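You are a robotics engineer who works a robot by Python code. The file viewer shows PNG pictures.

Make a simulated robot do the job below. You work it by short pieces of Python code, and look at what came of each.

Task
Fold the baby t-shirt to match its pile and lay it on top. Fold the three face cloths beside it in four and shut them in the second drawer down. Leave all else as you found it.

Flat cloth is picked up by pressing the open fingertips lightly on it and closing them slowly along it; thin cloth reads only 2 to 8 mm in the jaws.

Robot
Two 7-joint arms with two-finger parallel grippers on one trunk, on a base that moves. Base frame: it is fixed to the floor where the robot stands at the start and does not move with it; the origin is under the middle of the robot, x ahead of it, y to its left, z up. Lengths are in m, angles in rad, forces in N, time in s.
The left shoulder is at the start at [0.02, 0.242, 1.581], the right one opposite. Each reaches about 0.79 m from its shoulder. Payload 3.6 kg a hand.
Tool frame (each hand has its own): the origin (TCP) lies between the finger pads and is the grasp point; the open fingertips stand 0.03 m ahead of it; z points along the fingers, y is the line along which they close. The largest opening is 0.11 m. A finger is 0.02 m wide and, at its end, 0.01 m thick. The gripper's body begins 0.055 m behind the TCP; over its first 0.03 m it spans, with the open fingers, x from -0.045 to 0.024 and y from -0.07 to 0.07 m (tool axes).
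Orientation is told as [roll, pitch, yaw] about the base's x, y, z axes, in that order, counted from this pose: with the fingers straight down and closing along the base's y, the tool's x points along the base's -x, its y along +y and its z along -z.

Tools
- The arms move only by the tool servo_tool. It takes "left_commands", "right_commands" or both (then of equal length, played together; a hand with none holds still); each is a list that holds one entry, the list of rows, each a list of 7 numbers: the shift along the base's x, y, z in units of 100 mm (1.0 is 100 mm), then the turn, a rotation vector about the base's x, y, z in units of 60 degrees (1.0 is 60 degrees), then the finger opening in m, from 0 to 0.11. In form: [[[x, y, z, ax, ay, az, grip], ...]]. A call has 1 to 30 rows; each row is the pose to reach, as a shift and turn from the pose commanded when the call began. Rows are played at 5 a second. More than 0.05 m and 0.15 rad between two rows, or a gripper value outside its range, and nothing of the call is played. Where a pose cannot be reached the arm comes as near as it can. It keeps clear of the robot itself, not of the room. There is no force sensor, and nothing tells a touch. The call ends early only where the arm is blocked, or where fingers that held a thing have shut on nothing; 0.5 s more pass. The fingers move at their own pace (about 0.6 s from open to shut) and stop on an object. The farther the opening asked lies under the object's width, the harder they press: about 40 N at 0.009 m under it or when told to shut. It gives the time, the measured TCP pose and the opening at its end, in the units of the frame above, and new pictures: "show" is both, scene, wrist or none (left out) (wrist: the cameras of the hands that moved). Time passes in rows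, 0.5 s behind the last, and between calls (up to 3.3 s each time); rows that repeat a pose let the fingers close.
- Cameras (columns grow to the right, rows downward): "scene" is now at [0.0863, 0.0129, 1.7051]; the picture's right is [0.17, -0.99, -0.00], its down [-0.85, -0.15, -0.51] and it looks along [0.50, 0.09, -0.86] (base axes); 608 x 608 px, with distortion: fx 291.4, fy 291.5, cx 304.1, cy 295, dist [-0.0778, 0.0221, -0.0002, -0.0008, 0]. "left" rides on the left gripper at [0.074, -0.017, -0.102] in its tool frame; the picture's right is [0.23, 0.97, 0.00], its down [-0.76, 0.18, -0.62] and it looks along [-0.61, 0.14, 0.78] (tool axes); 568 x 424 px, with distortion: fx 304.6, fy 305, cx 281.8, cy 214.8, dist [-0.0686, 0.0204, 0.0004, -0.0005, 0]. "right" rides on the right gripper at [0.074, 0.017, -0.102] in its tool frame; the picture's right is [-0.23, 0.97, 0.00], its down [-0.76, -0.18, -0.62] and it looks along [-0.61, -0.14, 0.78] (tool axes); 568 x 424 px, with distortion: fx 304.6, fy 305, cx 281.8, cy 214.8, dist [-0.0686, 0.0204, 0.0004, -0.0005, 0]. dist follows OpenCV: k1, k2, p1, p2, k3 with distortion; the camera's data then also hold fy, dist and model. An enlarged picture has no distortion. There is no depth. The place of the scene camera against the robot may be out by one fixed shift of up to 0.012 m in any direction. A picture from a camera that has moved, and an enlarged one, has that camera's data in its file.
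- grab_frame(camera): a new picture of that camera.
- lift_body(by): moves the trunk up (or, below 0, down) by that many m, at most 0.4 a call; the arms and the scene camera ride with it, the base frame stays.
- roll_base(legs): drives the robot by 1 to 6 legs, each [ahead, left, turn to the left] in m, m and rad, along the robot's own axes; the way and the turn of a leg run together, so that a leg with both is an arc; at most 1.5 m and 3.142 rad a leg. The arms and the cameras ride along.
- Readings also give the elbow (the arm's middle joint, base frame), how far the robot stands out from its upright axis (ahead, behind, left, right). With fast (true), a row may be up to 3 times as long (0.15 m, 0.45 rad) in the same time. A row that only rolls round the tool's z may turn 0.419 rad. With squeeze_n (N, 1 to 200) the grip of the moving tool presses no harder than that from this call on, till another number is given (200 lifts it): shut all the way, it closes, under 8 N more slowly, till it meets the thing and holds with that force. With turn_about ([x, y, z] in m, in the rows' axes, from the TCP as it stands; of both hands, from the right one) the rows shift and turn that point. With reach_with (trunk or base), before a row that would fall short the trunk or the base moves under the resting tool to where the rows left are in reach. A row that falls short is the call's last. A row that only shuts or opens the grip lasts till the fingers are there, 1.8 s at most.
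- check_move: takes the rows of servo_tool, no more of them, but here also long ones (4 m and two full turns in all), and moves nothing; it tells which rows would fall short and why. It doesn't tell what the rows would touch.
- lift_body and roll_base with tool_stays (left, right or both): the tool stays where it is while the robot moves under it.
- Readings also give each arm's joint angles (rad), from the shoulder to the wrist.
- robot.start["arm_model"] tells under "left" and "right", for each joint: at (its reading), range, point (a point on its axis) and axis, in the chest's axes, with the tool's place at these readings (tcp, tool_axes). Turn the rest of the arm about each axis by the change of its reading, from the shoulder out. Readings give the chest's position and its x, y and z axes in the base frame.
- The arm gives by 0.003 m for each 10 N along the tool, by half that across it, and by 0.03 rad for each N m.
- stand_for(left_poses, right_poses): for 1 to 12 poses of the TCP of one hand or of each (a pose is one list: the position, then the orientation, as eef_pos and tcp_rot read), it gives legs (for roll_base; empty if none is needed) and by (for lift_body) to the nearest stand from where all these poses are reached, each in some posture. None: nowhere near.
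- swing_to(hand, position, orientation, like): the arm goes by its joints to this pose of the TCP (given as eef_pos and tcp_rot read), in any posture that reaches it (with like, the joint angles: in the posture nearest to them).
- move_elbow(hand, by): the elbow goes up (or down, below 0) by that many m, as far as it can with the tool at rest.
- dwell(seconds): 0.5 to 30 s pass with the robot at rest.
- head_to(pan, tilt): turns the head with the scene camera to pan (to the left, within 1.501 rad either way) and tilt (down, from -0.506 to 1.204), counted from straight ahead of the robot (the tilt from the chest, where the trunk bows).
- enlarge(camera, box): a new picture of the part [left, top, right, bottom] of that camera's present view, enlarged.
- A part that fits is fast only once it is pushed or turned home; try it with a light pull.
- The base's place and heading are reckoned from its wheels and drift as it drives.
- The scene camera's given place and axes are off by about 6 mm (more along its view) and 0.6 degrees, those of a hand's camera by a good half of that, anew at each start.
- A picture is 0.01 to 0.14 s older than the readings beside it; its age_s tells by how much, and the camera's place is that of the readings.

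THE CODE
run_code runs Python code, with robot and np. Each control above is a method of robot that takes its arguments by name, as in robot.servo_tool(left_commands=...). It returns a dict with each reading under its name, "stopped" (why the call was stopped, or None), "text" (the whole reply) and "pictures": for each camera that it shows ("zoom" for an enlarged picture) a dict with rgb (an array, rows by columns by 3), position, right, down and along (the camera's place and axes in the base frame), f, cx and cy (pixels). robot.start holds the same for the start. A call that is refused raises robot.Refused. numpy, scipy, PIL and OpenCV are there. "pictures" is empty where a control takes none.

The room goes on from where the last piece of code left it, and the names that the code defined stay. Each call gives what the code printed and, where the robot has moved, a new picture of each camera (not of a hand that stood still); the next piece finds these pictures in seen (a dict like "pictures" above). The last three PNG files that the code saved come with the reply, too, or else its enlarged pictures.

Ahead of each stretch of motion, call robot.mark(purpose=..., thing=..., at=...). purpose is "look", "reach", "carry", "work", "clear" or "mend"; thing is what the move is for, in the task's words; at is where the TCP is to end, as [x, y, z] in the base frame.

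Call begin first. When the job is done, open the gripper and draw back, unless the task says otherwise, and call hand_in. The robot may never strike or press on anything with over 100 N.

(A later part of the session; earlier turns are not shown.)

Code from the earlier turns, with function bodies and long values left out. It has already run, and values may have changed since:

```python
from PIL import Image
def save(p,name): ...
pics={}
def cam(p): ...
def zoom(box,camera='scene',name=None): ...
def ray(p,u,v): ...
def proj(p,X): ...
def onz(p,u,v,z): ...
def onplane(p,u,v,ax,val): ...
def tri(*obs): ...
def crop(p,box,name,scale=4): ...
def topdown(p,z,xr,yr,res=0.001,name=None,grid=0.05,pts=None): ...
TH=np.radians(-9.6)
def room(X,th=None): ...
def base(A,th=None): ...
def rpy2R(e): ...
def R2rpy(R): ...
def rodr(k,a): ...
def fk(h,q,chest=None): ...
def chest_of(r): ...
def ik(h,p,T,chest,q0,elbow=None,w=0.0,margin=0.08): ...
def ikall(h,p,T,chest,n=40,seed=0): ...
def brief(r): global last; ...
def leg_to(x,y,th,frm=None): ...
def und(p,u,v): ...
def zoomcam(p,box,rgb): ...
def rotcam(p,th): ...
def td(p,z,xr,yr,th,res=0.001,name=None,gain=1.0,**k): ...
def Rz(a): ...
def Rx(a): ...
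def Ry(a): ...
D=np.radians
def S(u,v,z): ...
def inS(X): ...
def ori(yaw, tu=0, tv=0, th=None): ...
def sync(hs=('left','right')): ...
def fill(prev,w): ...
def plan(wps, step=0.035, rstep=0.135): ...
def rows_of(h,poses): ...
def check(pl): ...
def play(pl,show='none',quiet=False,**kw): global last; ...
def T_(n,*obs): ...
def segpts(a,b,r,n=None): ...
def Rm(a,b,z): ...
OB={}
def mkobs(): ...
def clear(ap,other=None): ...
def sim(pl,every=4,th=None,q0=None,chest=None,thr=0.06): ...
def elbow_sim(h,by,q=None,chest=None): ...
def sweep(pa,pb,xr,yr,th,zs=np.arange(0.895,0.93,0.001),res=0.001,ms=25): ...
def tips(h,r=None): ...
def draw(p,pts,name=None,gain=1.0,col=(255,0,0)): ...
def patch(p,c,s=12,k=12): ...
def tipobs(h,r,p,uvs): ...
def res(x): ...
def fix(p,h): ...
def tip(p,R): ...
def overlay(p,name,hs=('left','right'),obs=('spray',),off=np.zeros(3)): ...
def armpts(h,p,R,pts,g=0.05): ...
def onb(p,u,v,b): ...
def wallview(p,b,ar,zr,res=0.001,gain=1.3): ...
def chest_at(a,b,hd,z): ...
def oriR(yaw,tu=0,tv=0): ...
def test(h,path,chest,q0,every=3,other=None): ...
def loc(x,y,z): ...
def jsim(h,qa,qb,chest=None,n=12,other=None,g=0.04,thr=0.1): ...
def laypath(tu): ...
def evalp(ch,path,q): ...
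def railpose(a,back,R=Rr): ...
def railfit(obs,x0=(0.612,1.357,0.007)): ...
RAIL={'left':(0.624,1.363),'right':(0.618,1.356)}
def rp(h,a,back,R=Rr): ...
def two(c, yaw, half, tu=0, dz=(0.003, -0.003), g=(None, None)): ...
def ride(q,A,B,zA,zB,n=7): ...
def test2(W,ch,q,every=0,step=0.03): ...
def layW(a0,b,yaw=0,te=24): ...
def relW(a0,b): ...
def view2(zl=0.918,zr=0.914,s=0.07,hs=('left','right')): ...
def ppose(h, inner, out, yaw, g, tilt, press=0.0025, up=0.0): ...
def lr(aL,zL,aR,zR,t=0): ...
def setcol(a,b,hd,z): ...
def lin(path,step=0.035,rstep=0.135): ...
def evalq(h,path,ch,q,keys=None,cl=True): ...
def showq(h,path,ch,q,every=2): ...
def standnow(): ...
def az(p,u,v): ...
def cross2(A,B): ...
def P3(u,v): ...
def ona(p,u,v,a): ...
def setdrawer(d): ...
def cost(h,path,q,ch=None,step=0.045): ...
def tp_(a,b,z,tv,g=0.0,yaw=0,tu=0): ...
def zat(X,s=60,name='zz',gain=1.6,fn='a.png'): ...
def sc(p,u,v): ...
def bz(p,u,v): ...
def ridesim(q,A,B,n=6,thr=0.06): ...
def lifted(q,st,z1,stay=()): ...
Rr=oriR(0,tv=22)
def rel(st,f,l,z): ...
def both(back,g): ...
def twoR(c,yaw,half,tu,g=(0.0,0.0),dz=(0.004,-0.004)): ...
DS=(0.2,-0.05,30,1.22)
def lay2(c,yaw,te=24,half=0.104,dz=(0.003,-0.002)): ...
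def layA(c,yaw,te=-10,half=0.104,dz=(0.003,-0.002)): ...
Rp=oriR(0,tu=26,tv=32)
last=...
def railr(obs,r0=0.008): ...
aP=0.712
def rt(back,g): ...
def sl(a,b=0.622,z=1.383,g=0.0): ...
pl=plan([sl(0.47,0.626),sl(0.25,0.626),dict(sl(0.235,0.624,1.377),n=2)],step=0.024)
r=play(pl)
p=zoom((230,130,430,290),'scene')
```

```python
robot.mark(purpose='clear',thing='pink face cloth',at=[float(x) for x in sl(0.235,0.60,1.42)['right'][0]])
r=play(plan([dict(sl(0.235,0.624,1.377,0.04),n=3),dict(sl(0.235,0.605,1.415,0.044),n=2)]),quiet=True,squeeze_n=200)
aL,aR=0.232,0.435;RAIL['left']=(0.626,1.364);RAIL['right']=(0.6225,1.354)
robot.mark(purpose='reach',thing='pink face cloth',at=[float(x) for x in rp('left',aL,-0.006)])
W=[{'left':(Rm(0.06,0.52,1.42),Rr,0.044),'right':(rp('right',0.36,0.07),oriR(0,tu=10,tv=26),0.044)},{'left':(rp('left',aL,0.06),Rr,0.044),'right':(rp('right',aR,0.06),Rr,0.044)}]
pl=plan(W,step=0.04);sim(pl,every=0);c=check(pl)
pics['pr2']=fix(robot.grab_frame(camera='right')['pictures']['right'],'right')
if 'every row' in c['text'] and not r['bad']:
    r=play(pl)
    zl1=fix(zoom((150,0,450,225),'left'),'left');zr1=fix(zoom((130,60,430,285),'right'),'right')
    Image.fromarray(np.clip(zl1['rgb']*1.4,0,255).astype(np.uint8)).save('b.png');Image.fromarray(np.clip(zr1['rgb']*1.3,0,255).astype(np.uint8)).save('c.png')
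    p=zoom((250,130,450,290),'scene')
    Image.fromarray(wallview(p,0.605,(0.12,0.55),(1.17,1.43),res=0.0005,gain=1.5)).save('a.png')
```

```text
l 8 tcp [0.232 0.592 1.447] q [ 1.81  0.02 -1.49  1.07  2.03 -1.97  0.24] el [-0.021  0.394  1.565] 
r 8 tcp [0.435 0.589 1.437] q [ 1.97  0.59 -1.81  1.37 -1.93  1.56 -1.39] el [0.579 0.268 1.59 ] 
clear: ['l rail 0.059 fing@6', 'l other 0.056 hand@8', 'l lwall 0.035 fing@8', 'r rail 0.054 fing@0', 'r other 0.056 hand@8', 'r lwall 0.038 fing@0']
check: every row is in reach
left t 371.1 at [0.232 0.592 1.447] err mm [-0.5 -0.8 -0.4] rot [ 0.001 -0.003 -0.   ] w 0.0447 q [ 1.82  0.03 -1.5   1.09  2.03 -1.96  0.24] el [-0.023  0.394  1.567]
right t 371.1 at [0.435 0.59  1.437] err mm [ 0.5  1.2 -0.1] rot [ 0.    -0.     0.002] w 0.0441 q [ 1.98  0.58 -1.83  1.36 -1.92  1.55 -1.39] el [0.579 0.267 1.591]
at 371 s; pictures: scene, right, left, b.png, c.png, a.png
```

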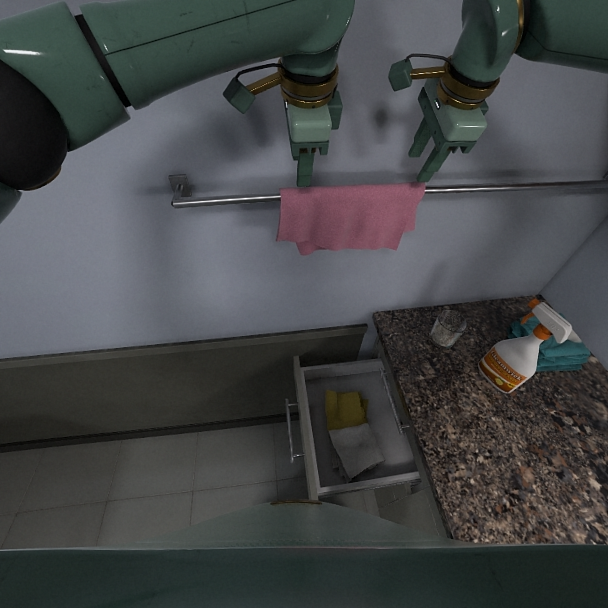

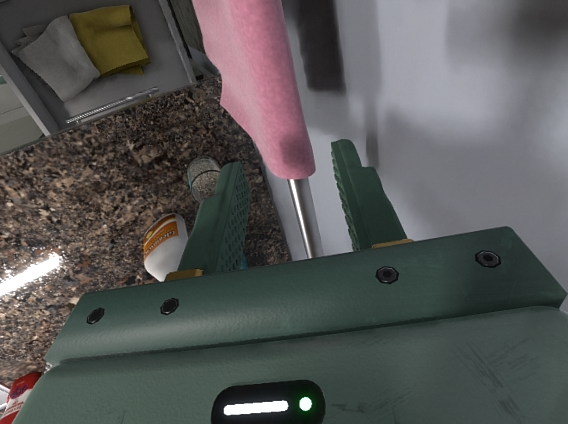

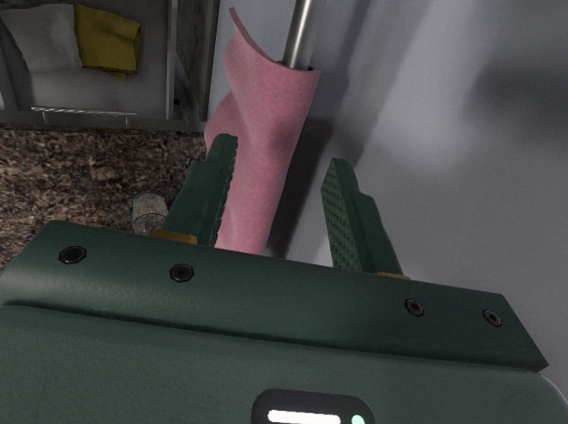

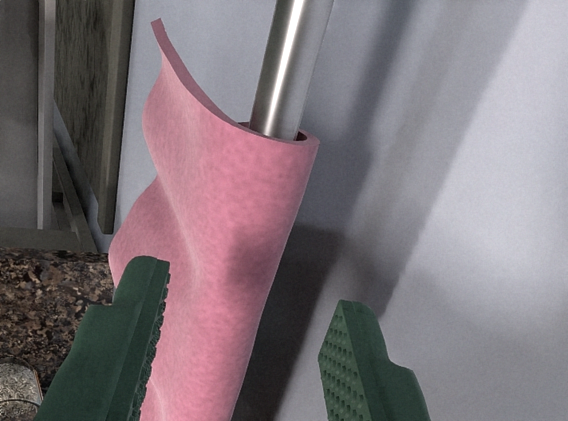

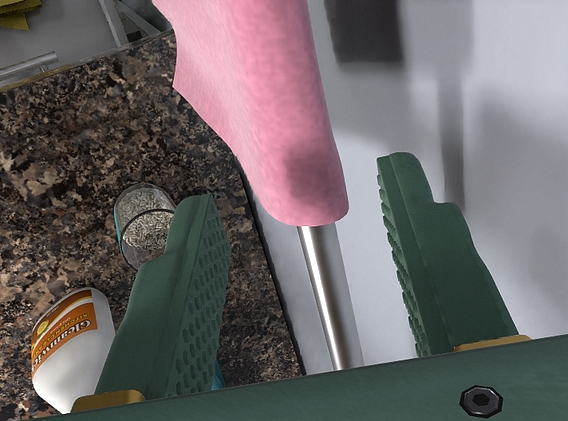

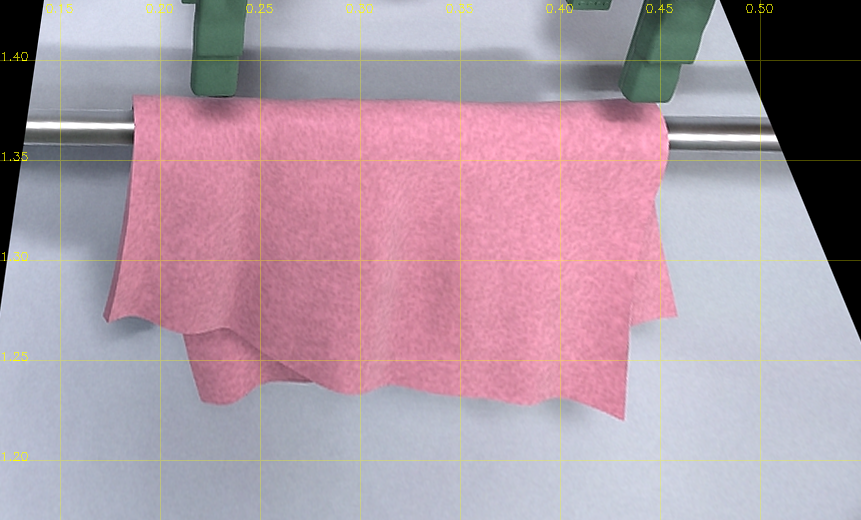

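```python
print('L',railr([(zl1,250,127,1),(zl1,297,135,-1),(zl1,277,3,1),(zl1,333,3,-1)],-0.008))
print('R',railr([(zr1,297,228,1),(zr1,336,226,-1),(zr1,335,368,1),(zr1,363,365,-1)],-0.008))
print('L edge',room(onz(zl1,285,140,1.375)),'R edge',room(onz(zr1,315,225,1.365)))
RAIL['left']=(0.6262,1.364);RAIL['right']=(0.6215,1.353)
Yc=Rr[:,1];print(room(Yc))
def rq(h,a,back,side,g): return (rp(h,a,back)+Yc*side,Rr,g)
aL,aR=0.226,0.434
WS=[{'left':rq('left',aL,0.016,0,0.034),'right':rq('right',aR,0.016,0,0.036),'n':2},
    {'left':rq('left',aL,-0.003,0,0.032),'right':rq('right',aR,-0.003,0,0.034),'n':2},
    {'left':rq('left',aL,-0.003,0.0065,0.032),'right':rq('right',aR,-0.003,-0.0075,0.034),'n':2},
    {'left':rq('left',aL,-0.031,0.0065,0.032),'right':rq('right',aR,-0.012,-0.0075,0.034),'n':6}]
pl=plan(WS);sim(pl,every=0);check(pl)
```

```text
L (array([0.629, 1.357]), array([ 0. ,  0.1, -0. , -0.1]))
R (array([0.625, 1.342]), array([ 0.5, -0.4, -0.5,  0.4]))
L edge [0.197 0.624 1.375] R edge [0.472 0.618 1.365]
[0.    0.927 0.375]
l 11 tcp [0.226 0.633 1.365] q [ 1.66  0.   -1.52  0.94  1.82 -1.78  0.06] el [-0.013  0.4    1.516] 
r 11 tcp [0.434 0.608 1.367] q [ 1.84  0.56 -1.83  1.33 -1.96  1.41 -1.32] el [0.574 0.283 1.554] 
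clear: ['l rail -0.011 fing@9', 'l other 0.057 wrist@11', 'l lwall 0.001 fing@11', 'r rail -0.007 fing@11', 'r other 0.057 hand@11', 'r lwall 0.021 fing@3']
check: every row is in reach
at 371 s; pictures: scene
```

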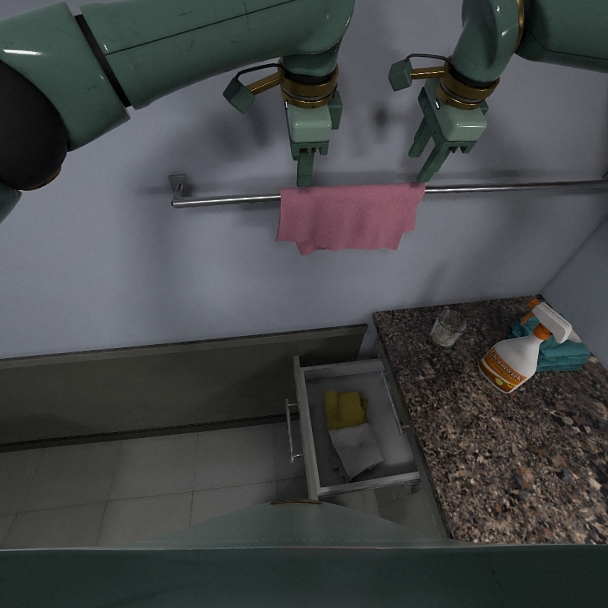

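```python
aL,aR=0.226,0.443
robot.mark(purpose='mend',thing='pink face cloth',at=[float(x) for x in rq('left',aL,-0.031,0.0065,0.032)[0]])
WS=[{'left':rq('left',aL,0.016,0,0.04),'right':rq('right',aR,0.016,0,0.04),'n':2},
    {'left':rq('left',aL,-0.003,0,0.036),'right':rq('right',aR,-0.003,0,0.036),'n':2},
    {'left':rq('left',aL,-0.003,0.0065,0.032),'right':rq('right',aR,-0.003,-0.0085,0.036),'n':2},
    {'left':rq('left',aL,-0.031,0.0065,0.032),'right':rq('right',aR,-0.012,-0.0085,0.036),'n':6}]
r=play(plan(WS))
p=zoom((250,130,450,290),'scene')
Image.fromarray(wallview(p,0.605,(0.12,0.55),(1.17,1.43),res=0.0005,gain=1.5)).save('a.png')
```

```text
left t 374.0 at [0.227 0.629 1.366] err mm [ 0.9 -3.1  0.6] rot [-0.    -0.003 -0.001] w 0.0319 q [ 1.66  0.01 -1.51  0.96  1.82 -1.78  0.08] el [-0.015  0.4    1.515]
right t 374.0 at [0.444 0.608 1.369] err mm [0.6 1.  2.5] rot [ 0.005 -0.001  0.002] w 0.0358 q [ 1.84  0.58 -1.83  1.33 -1.96  1.41 -1.35] el [0.578 0.28  1.554]
at 374 s; pictures: scene, right, left, a.png
```

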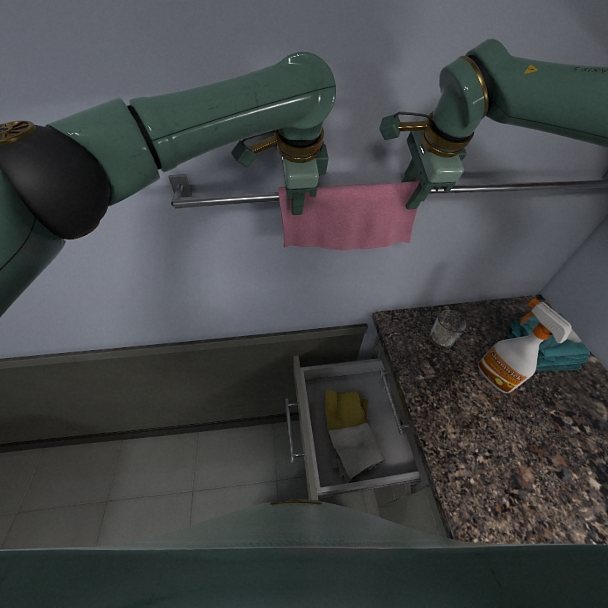

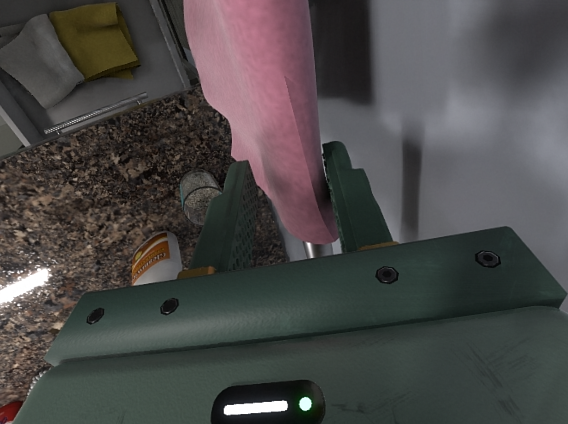

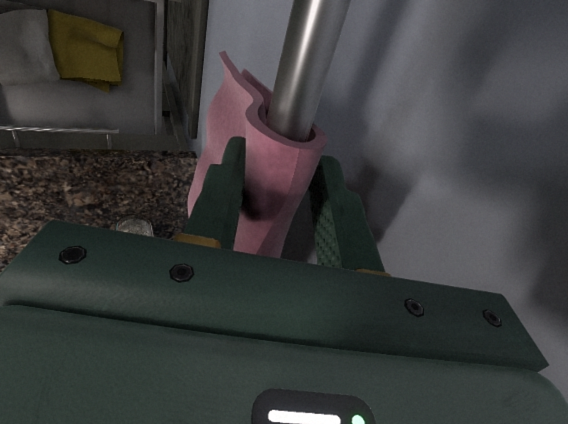

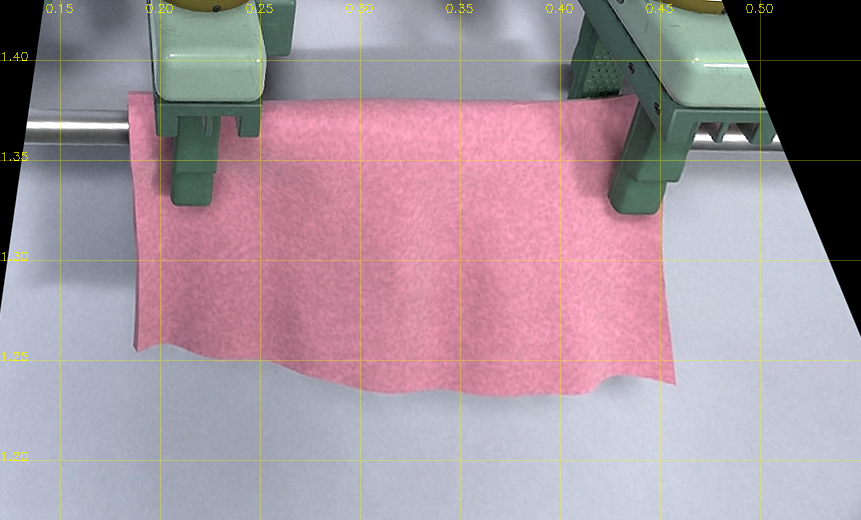

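```python
robot.mark(purpose='reach',thing='pink face cloth',at=[float(x) for x in rp('left',aL,-0.006)])
WS=[{'left':rq('left',aL,-0.031,-0.001,0.036),'right':rq('right',aR,-0.012,0.0,0.038),'n':2},
    {'left':rq('left',aL,-0.006,-0.0005,0.04),'right':rq('right',aR,-0.006,0.0,0.04),'n':3}]
r=play(plan(WS))
p=zoom((250,130,450,290),'scene')
Image.fromarray(wallview(p,0.605,(0.12,0.55),(1.17,1.43),res=0.0005,gain=1.5)).save('a.png')
zl2=fix(zoom((170,0,390,165),'left'),'left');Image.fromarray(np.clip(zl2['rgb']*1.5,0,255).astype(np.uint8)).save('b.png')
```

```text
left t 376.2 at [0.226 0.616 1.386] err mm [-0.1 -0.4  0. ] rot [-0.    -0.003 -0.001] w 0.0398 q [ 1.69  0.04 -1.51  1.05  1.87 -1.84  0.15] el [-0.024  0.401  1.527]
right t 376.2 at [0.442 0.613 1.375] err mm [-1.   0.3  0.2] rot [-0.003  0.002  0.002] w 0.0389 q [ 1.85  0.56 -1.83  1.29 -1.94  1.43 -1.38] el [0.573 0.283 1.557]
at 377 s; pictures: scene, right, left, a.png, b.png
```

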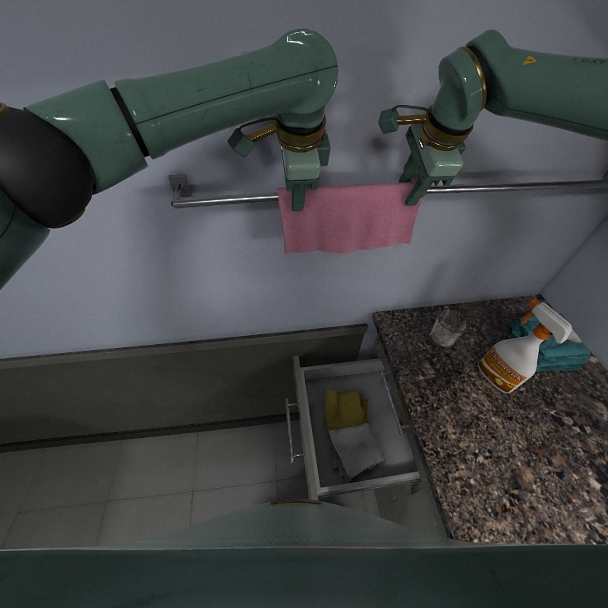

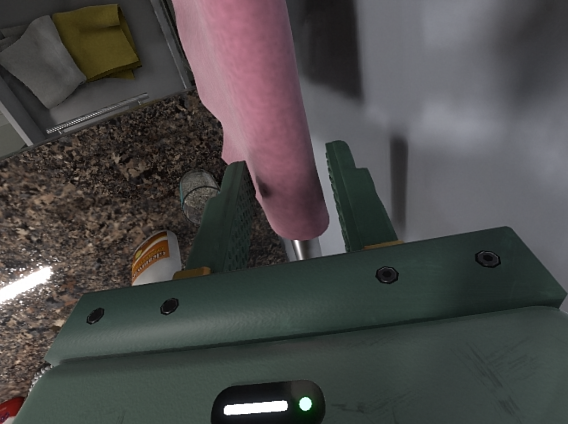

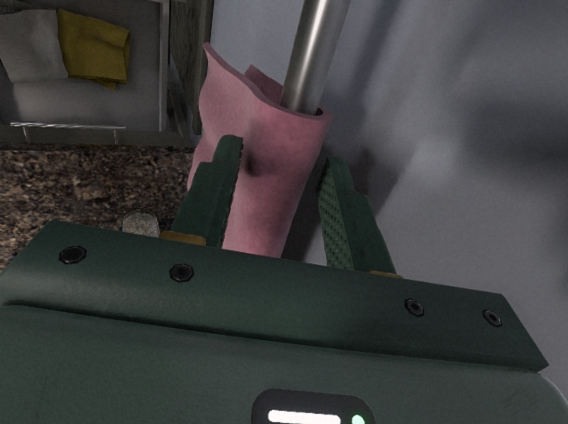

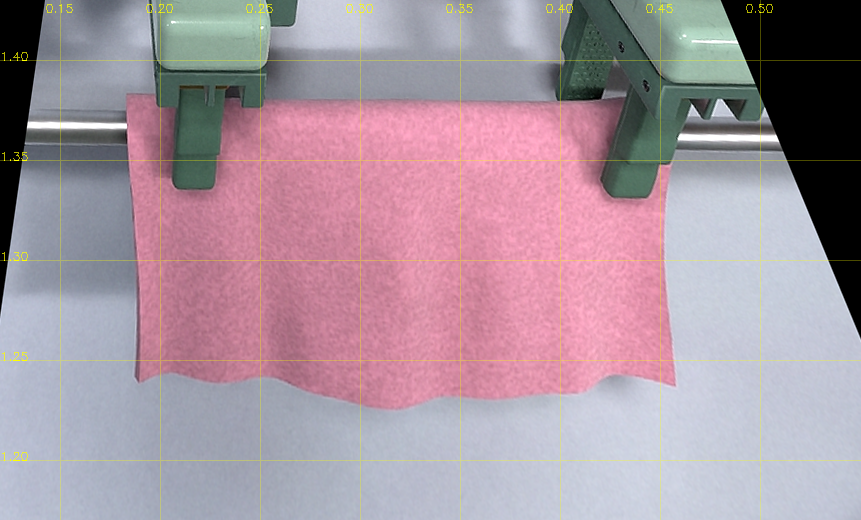

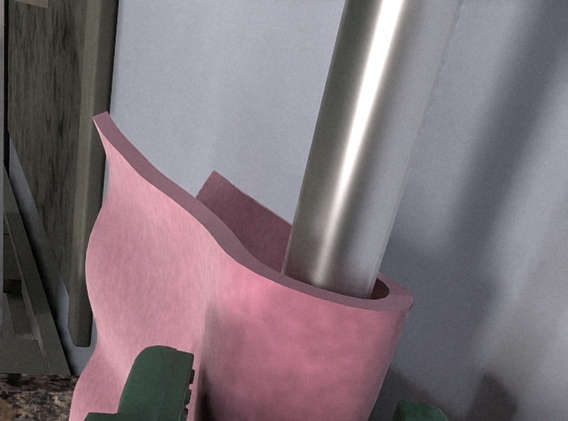

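```python
r=play(plan([dict(both(-0.006,0.0),n=1),dict(both(-0.006,0.0),n=2)]),squeeze_n=12)
if all(0.018<r[h+'_gripper_width']<0.026 for h in ('left','right')):
    robot.mark(purpose='carry',thing='pink face cloth',at=[float(x) for x in Rm(0.66,0.25,0.96)])
    r=play(plan([dict(both(0.012,0.0),n=6),dict(both(0.030,0.0),n=4)]))
    r=play(plan([dict(both(0.032,0.0),n=2)]),squeeze_n=35)
ac=(aL+aR)/2;HP=0.11
W=[twoR((ac,0.585,1.45),90,0.109,22),twoR((ac-0.02,0.54,1.47),89,HP,20),twoR((ac-0.07,0.47,1.44),85,HP,15),twoR((0.215,0.455,1.375),82.5,HP,10)]
pl=plan(W,step=0.028);q2=sim(pl,every=0);c=check(pl)
if max(r['left_gripper_width'],r['right_gripper_width'])<0.0125 and min(r['left_gripper_width'],r['right_gripper_width'])>0.003 and 'every row' in c['text']:
    r=play(pl)
```

```text
left t 379.6 at [0.225 0.616 1.386] err mm [-0.7 -1.3 -0.3] rot [-0.004 -0.001 -0.001] w 0.0217 q [ 1.69  0.04 -1.51  1.05  1.87 -1.85  0.15] el [-0.024  0.401  1.527]
right t 379.6 at [0.442 0.613 1.375] err mm [-1.  -0.  -0.2] rot [0.003 0.001 0.002] w 0.0221 q [ 1.85  0.56 -1.83  1.3  -1.95  1.42 -1.36] el [0.574 0.283 1.557]
left t 382.0 at [0.226 0.604 1.42 ] err mm [-0.5 -0.3  0.1] rot [-0.001 -0.004 -0.001] w 0.0058 q [ 1.76  0.05 -1.49  1.09  1.95 -1.92  0.21] el [-0.028  0.399  1.547]
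right t 382.0 at [0.442 0.6   1.408] err mm [-1.1  0.5 -0.3] rot [0.001 0.005 0.001] w 0.0058 q [ 1.92  0.59 -1.83  1.34 -1.93  1.49 -1.38] el [0.58  0.273 1.575]
left t 383.1 at [0.226 0.603 1.421] err mm [-0.2  0.  -0.3] rot [-0.001 -0.004 -0.001] w 0.0048 q [ 1.76  0.05 -1.49  1.09  1.96 -1.92  0.21] el [-0.028  0.398  1.548]
right t 383.1 at [0.442 0.599 1.41 ] err mm [-0.9  0.5 -0.1] rot [-0.002 -0.003 -0.   ] w 0.0051 q [ 1.93  0.58 -1.83  1.34 -1.93  1.5  -1.38] el [0.579 0.272 1.577]
l 11 tcp [0.105 0.464 1.409] q [ 1.8   0.55 -1.49  1.9   2.32 -2.03  0.47] el [-0.182  0.385  1.555] 
r 11 tcp [0.323 0.435 1.401] q [ 2.02  0.57 -1.78  1.93 -1.91  1.72 -0.78] el [0.574 0.266 1.603] 
clear: ['l rail 0.053 fing@0', 'l lwall 0.050 hand@0', 'r rail 0.045 fing@0', 'r lwall 0.053 hand@0']
check: every row is in reach
left t 386.3 at [0.105 0.463 1.409] err mm [ 0.1 -1.   0.5] rot [0.004 0.002 0.001] w 0.0048 q [ 1.82  0.55 -1.52  1.91  2.32 -2.    0.46] el [-0.183  0.384  1.561]
right t 386.3 at [0.323 0.435 1.4  ] err mm [-0.7 -0.2 -0.1] rot [ 0.003 -0.003  0.005] w 0.0051 q [ 2.    0.57 -1.75  1.93 -1.94  1.75 -0.78] el [0.573 0.268 1.6  ]
at 386 s; pictures: scene, right, left
```

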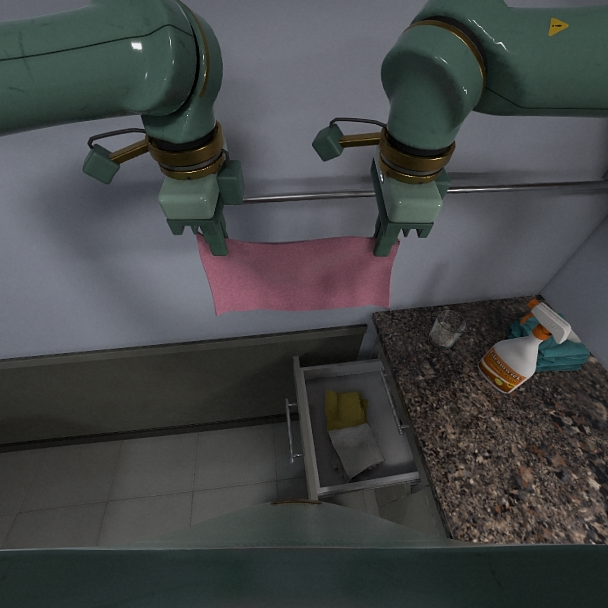

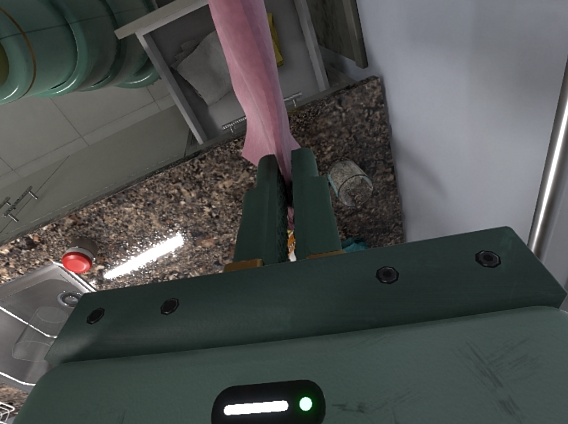

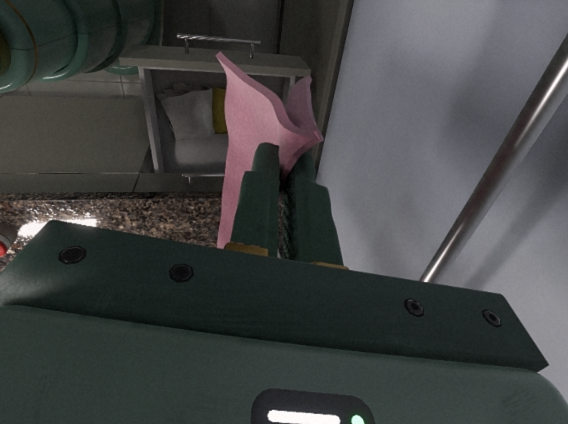

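```python
st=standnow();q0={h:np.array(last[h+'_joint angles']) for h in ('left','right')};OB.pop('cloths',None)
q1=lifted(q0,st,1.22);ridesim(q1,(*st[:3],1.22),DS,n=5)
r=robot.lift_body(by=1.218-st[3]);last=r;sync();print(r['stopped'],standnow(),r['left_gripper_width'],r['right_gripper_width'],room(r['left_eef_pos']),room(r['right_eef_pos']))
if not r['stopped'] and abs(standnow()[3]-1.22)<0.02:
    P_=Rm(DS[0],DS[1],0);r=robot.roll_base(legs=[leg_to(P_[0],P_[1],TH+D(DS[2]))]);last=r;sync();print(r['stopped'],standnow());setcol(*standnow())
    p=zoom((180,200,420,380),'scene');Image.fromarray(np.clip(p['rgb']*1.4,0,255).astype(np.uint8)).save('a.png')
    p=fix(zoom((190,30,370,210),'left'),'left');Image.fromarray(np.clip(p['rgb']*1.8,0,255).astype(np.uint8)).save('c.png');pics['ph']=p
```

```text
left lifted [ 1.96  0.58 -1.5   2.06  2.36 -2.01  0.59] err 0.0002 el [-0.186  0.42   1.292]
right lifted [ 2.11  0.61 -1.69  2.09 -1.96  1.8  -0.68] err 0.0001 el [0.591 0.303 1.323]
[ 0.16  0.04 82.54  1.22] l [0.105 0.463 1.136] el [-0.186  0.42   1.292] {} r [0.324 0.435 1.128] el [0.591 0.303 1.323] {}
[ 0.17  0.02 69.4   1.22] l [0.213 0.441 1.136] el [-0.08   0.465  1.292] {} r [0.42  0.364 1.128] el [0.65  0.175 1.323] {}
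[ 0.18 -0.   56.27  1.22] l [0.319 0.397 1.136] el [0.039 0.487 1.292] {} r [0.502 0.275 1.128] el [0.684 0.038 1.323] {}
[ 0.19 -0.03 43.13  1.22] l [0.417 0.331 1.136] el [0.165 0.483 1.292] {} r [0.568 0.171 1.128] el [ 0.691 -0.1    1.323] {}
[ 0.2  -0.05 30.    1.22] l [0.504 0.247 1.136] el [0.293 0.452 1.292] {} r [0.614 0.057 1.128] el [ 0.672 -0.235  1.323] {}
None (0.1567, 0.0411, 82.5375273201538, 1.2179) 0.0048 0.0051 [0.105 0.464 1.136] [0.323 0.436 1.128]
None (0.1985, -0.049, 30.283776404222717, 1.2179)
at 394 s; pictures: scene, right, left, a.png, c.png
```

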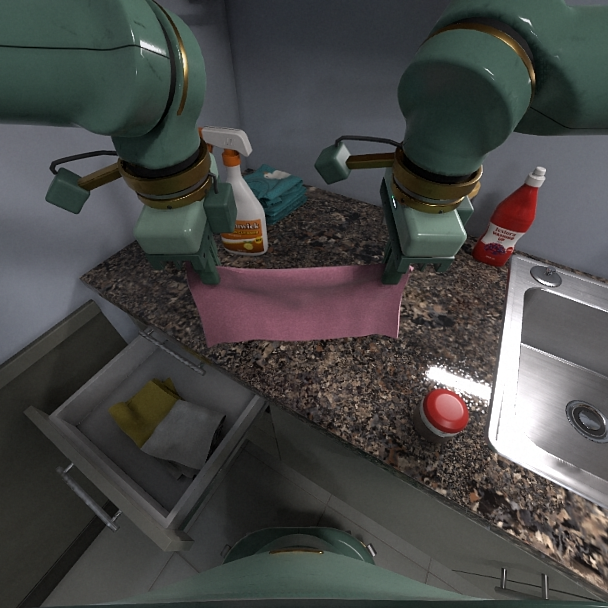

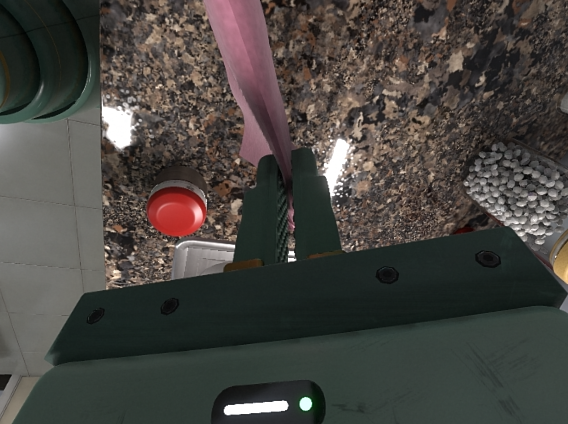

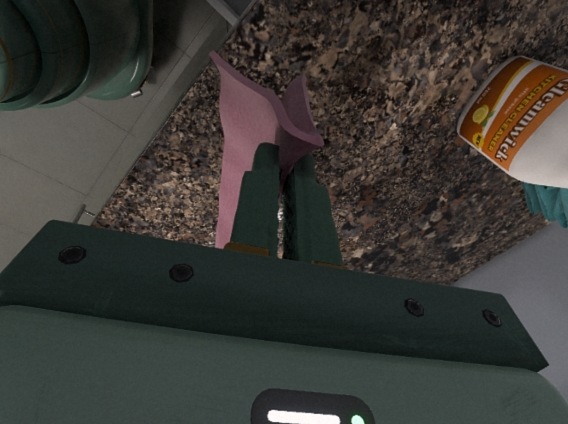

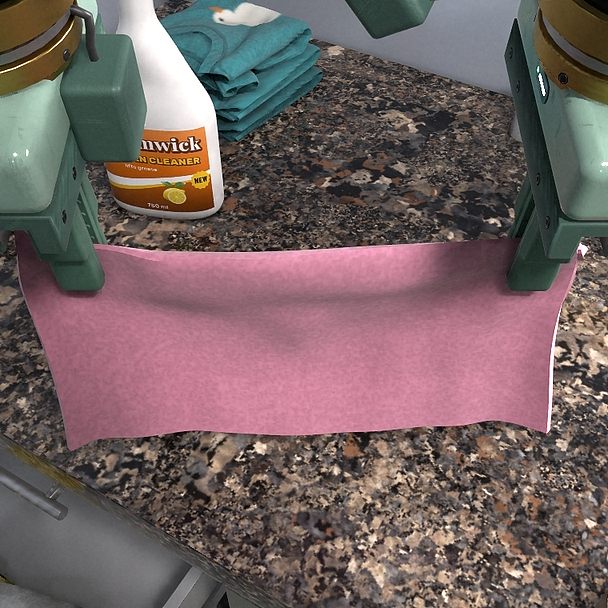

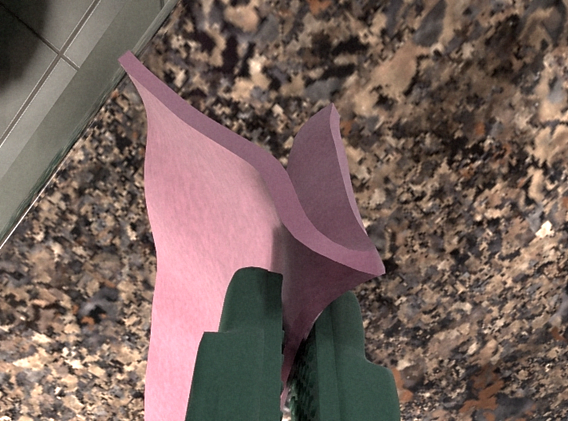

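```python
def layB(c,yaw,te=-13,half=0.11,dz=(0.003,-0.002)):
    u=np.array([np.cos(D(yaw)),np.sin(D(yaw))]);c=np.array(c)
    def w(s,z,tu,g=(None,None)): return two((*(c+u*s),z),yaw,half,tu,dz=dz,g=g)
    L=[w(-0.162,1.062,0),w(-0.156,1.028,-4),w(-0.122,1.003,-7),w(-0.087,0.973,-10),w(-0.046,0.945,te),w(-0.005,0.928,te)]
    R=[dict(w(0.008,0.926,te,(0.028,0.028)),n=3),dict(w(0.03,0.93,te*0.6),n=2),w(0.035,0.975,0)]
    return L,R
L2,R2_=layB((0.672,0.143),8)
pl=plan(L2+R2_,step=0.03);sim(pl,every=0);c=check(pl)
if 'every row' in c['text']:
    robot.mark(purpose='carry',thing='pink face cloth',at=[float(x) for x in L2[-1]['left'][0]])
    r=play(plan(L2,step=0.026))
    p=robot.grab_frame(camera='scene')['pictures']['scene'];td(p,0.917,(0.46,0.74),(-0.04,0.34),TH,res=0.0005,name='a.png',grid=0.02)
```

```text
l 20 tcp [0.691 0.257 1.008] q [ 1.69  0.03 -1.64  0.91  2.19 -1.83 -0.5 ] el [0.412 0.33  1.213] 
r 20 tcp [0.722 0.039 1.003] q [ 1.83  0.67 -1.83  1.71 -1.99  1.66 -0.66] el [ 0.687 -0.244  1.244] 
clear: ['l spray 0.048 hand@18']
check: every row is in reach
left t 399.6 at [0.659 0.253 0.96 ] err mm [ 0.2  0.3 -0.6] rot [ 0.002 -0.004 -0.003] w 0.0048 q [ 1.6  -0.03 -1.67  0.79  2.33 -2.01 -0.47] el [0.418 0.313 1.184]
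right t 399.6 at [0.689 0.035 0.955] err mm [ 0.1  0.4 -0.3] rot [ 0.003 -0.002 -0.002] w 0.0051 q [ 1.69  0.66 -1.8   1.65 -1.87  1.65 -0.73] el [ 0.688 -0.239  1.208]
at 400 s; pictures: scene, right, left, a.png
```

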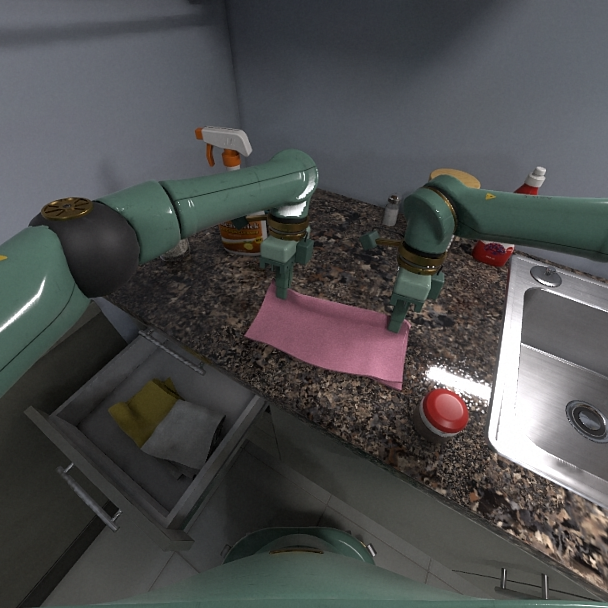

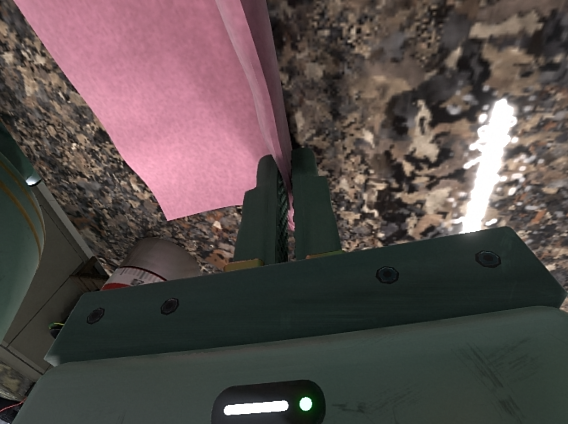

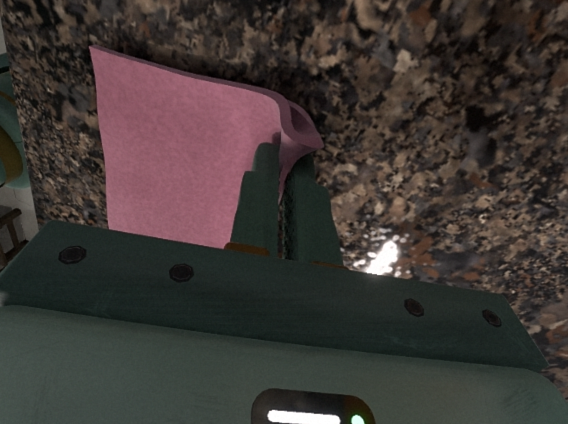

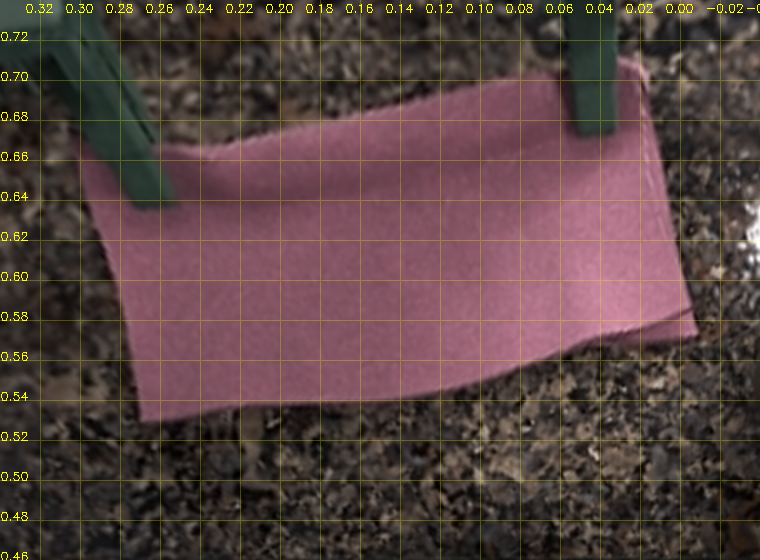

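```python
robot.mark(purpose='clear',thing='pink face cloth',at=[float(x) for x in R2_[-1]['left'][0]])
r=play(plan(R2_,step=0.03),quiet=True,squeeze_n=200)
Rv=oriR(9)
W=[{'left':(Rm(0.67,0.22,1.025),oriR(-55),0.05),'right':(Rm(0.68,-0.06,1.06),oriR(-75),0.044)},{'left':(Rm(0.64,0.138,1.005),Rv,0.06),'right':(Rm(0.65,-0.14,1.09),oriR(-65),0.044)}]
pl=plan(W,step=0.04,rstep=0.14);sim(pl,every=0);c=check(pl)
if 'every row' in c['text'] and not r['bad']:
    robot.mark(purpose='reach',thing='pink face cloth',at=[float(x) for x in Rm(0.64,0.138,0.945)])
    r=play(pl)
    w2=fix(robot.grab_frame(camera='left')['pictures']['left'],'left')
    td(w2,0.917,(0.50,0.76),(-0.06,0.34),TH,res=0.0005,name='b.png',grid=0.02,pts=[room(t) for t in tips('left')])
    p=robot.grab_frame(camera='scene')['pictures']['scene'];td(p,0.917,(0.50,0.76),(-0.06,0.34),TH,res=0.0005,name='a.png',grid=0.02)
```

```text
l 11 tcp [0.64  0.138 1.005] q [ 1.91 -0.06 -1.95  1.31  2.34 -1.5   1.34] el [0.417 0.306 1.273] 
r 11 tcp [ 0.65 -0.14  1.09] q [ 2.19  1.29 -1.88  2.32 -2.    1.97 -1.11] el [ 0.613 -0.426  1.262] 
clear: []
check: every row is in reach
left t 405.2 at [0.639 0.138 1.005] err mm [-0.5  0.4 -0.2] rot [ 0.002 -0.002 -0.002] w 0.0607 q [ 1.93 -0.06 -1.97  1.32  2.35 -1.48  1.32] el [0.417 0.304 1.278]
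right t 405.2 at [ 0.65 -0.14  1.09] err mm [0.5 0.  0.4] rot [0.003 0.001 0.   ] w 0.0441 q [ 2.18  1.29 -1.85  2.31 -2.    1.98 -1.12] el [ 0.612 -0.427  1.26 ]
at 405 s; pictures: scene, right, left, b.png, a.png
```

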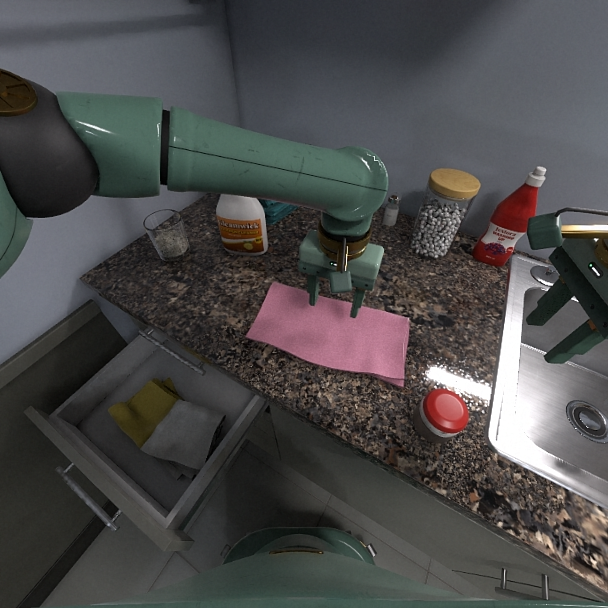

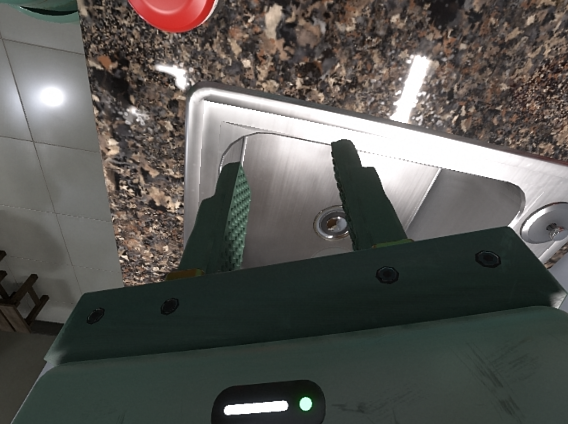

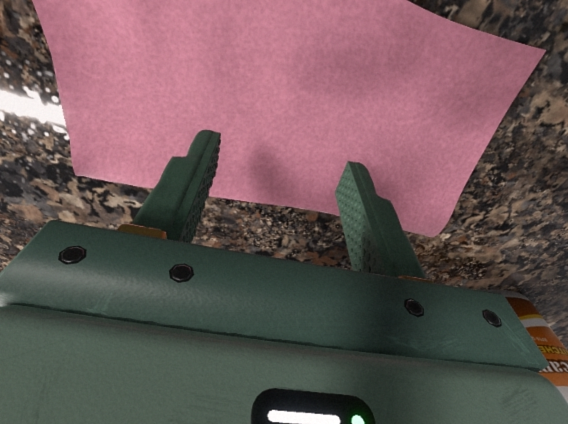

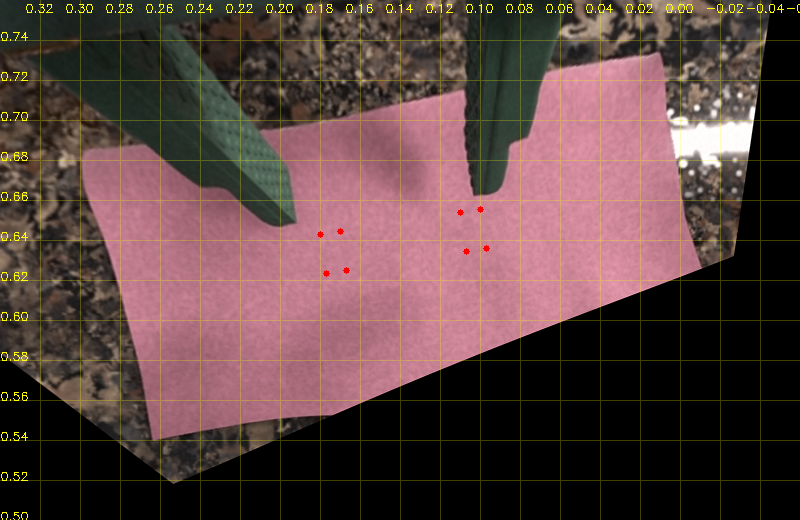

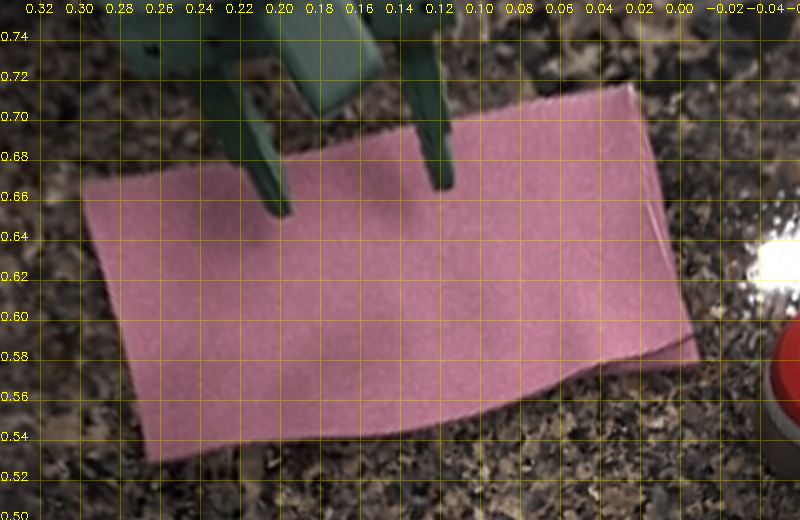

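```python
Rv=oriR(11);pc=Rm(0.639,0.1415,0.945)
robot.mark(purpose='reach',thing='pink face cloth',at=[float(x) for x in pc])
r=play(plan([{'left':(pc+[0,0,0.015],Rv,0.06),'n':2},{'left':(pc,Rv,0.06),'n':2}]))
e=r['left_eef_pos'][2]-pc[2];print(e)
if e<0.0015: pc[2]-=0.003
elif e>0.005: pc[2]+=e-0.0035
robot.mark(purpose='work',thing='pink face cloth',at=[float(x) for x in pc])
# the tiny rise in each row keeps the rows from waiting on the fingers
W=[{'left':(pc+[0,0,-0.0003],Rv,0.055),'n':1},{'left':(pc+[0,0,0.0006],Rv,0.015),'n':8},{'left':(pc+[0,0,0.0008],Rv,0.0),'n':2},{'left':(pc+[0,0,0.0008],Rv,0.0),'n':1}]
r=play(plan(W),squeeze_n=40)
```

```text
left t 406.6 at [0.639 0.141 0.949] err mm [-0.3 -0.1  3.7] rot [-0.     0.002 -0.001] w 0.058 q [ 1.82 -0.08 -2.02  1.28  2.24 -1.39  1.33] el [0.422 0.304 1.243]
0.0037000000000000366
left t 411.4 at [0.639 0.142 0.95 ] err mm [0.2 0.6 3.7] rot [ 0.002 -0.007 -0.001] w 0.007 q [ 1.83 -0.07 -2.02  1.29  2.23 -1.39  1.34] el [0.422 0.305 1.244]
at 411 s; pictures: scene, left
```

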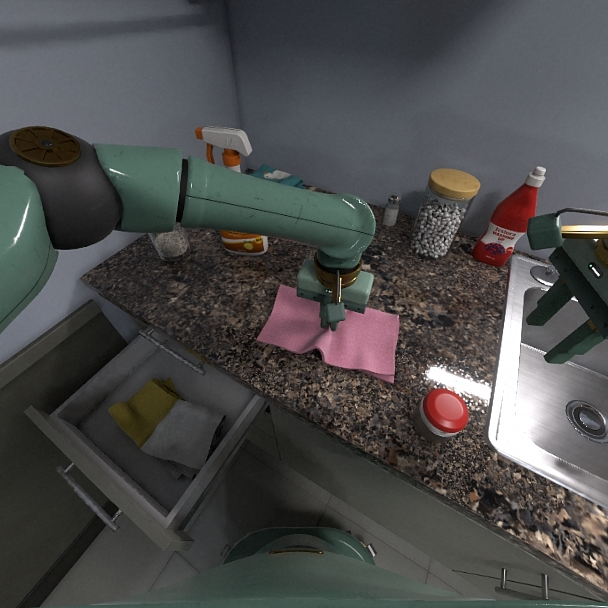

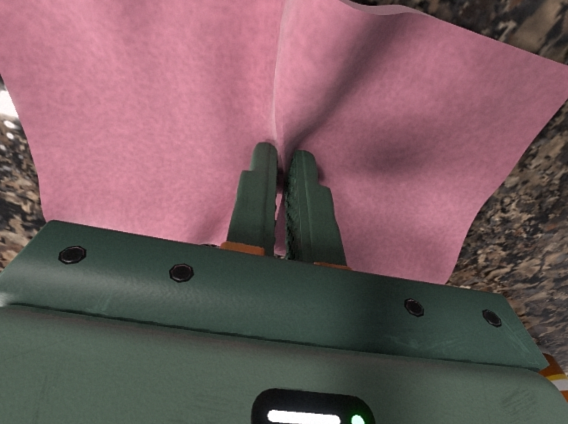

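```python
p=zoom((270,300,380,390),'scene');Image.fromarray(np.clip(p['rgb']*1.5,0,255).astype(np.uint8)).save('a.png')
p=zoom((200,110,380,270),'left');Image.fromarray(np.clip(p['rgb']*1.3,0,255).astype(np.uint8)).save('b.png')
```

```text
at 411 s; pictures: a.png, b.png
```

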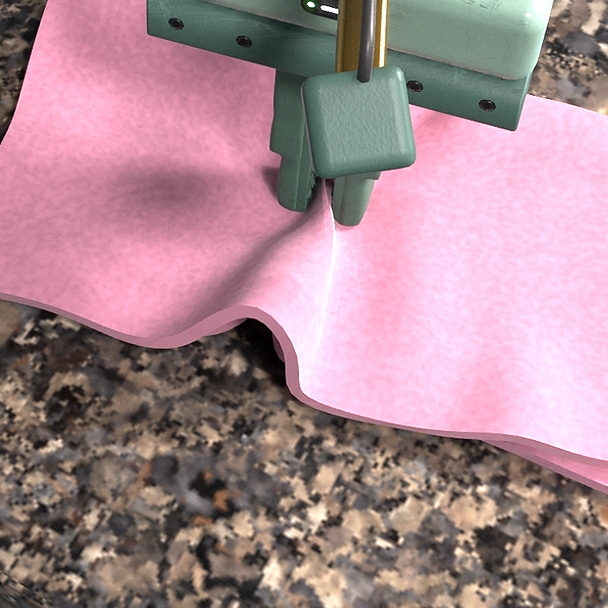

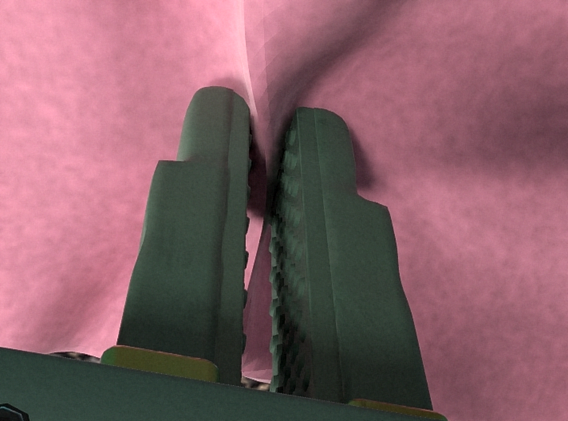

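```python
pu=Rm(0.62,0.14,1.105)
robot.mark(purpose='work',thing='pink face cloth',at=[float(x) for x in pu])
r=play(plan([{'left':(pc+[0,0,0.045],Rv,0.0),'n':3}]))
p=zoom((260,280,390,390),'scene');Image.fromarray(np.clip(p['rgb']*1.4,0,255).astype(np.uint8)).save('a.png')
```

```text
left t 412.5 at [0.639 0.142 0.99 ] err mm [-0.2  0.6 -0.2] rot [-0.004 -0.003 -0.001] w 0.0053 q [ 1.9  -0.05 -1.98  1.32  2.31 -1.45  1.35] el [0.417 0.308 1.268]
at 413 s; pictures: scene, left, a.png
```

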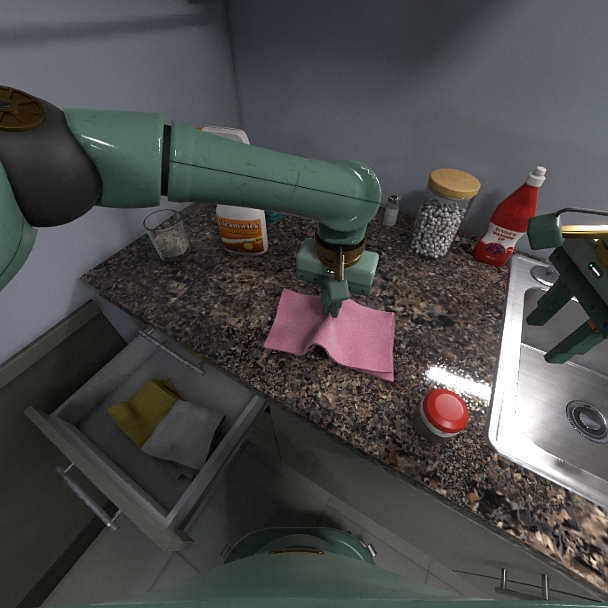

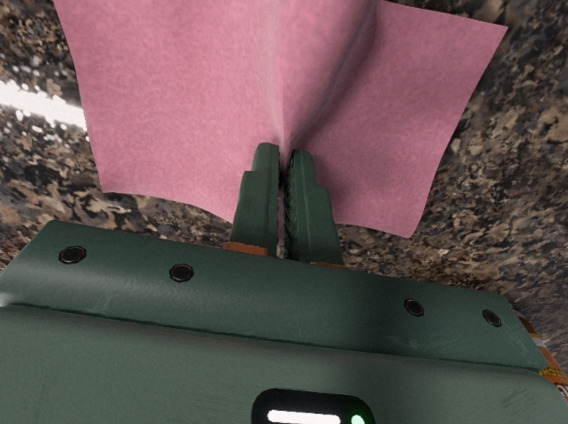

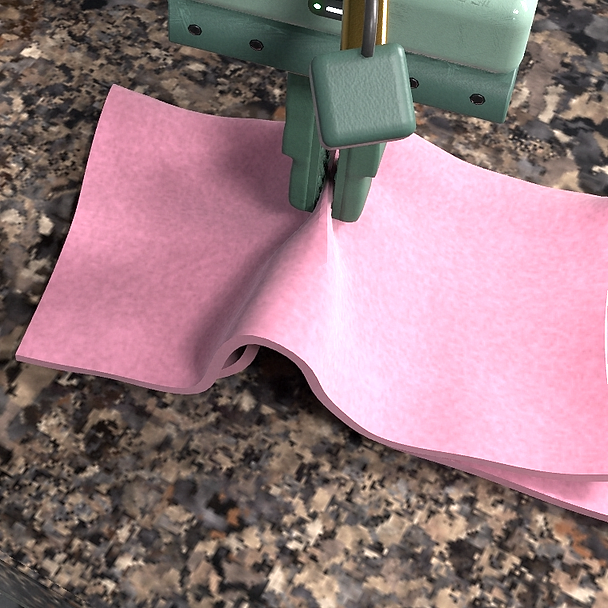

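```python
robot.mark(purpose='mend',thing='pink face cloth',at=[float(x) for x in pc])
pc2=pc.copy();pc2[2]=0.9445
r=play(plan([{'left':(pc+[0,0,0.03],Rv,0.03),'n':2},{'left':(pc+[0,0,0.022],Rv,0.062),'n':2},{'left':(pc2,Rv,0.062),'n':3}]),squeeze_n=200)
p=zoom((260,280,390,390),'scene');Image.fromarray(np.clip(p['rgb']*1.4,0,255).astype(np.uint8)).save('a.png')
p=robot.grab_frame(camera='scene')['pictures']['scene'];td(p,0.917,(0.50,0.76),(-0.06,0.34),TH,res=0.0005,name='b.png',grid=0.02);
```

```text
left t 414.3 at [0.639 0.142 0.949] err mm [-0.3  0.3  4.1] rot [-0.002 -0.002 -0.001] w 0.0621 q [ 1.83 -0.08 -2.03  1.29  2.24 -1.38  1.33] el [0.422 0.304 1.244]
at 414 s; pictures: scene, left, a.png, b.png
```

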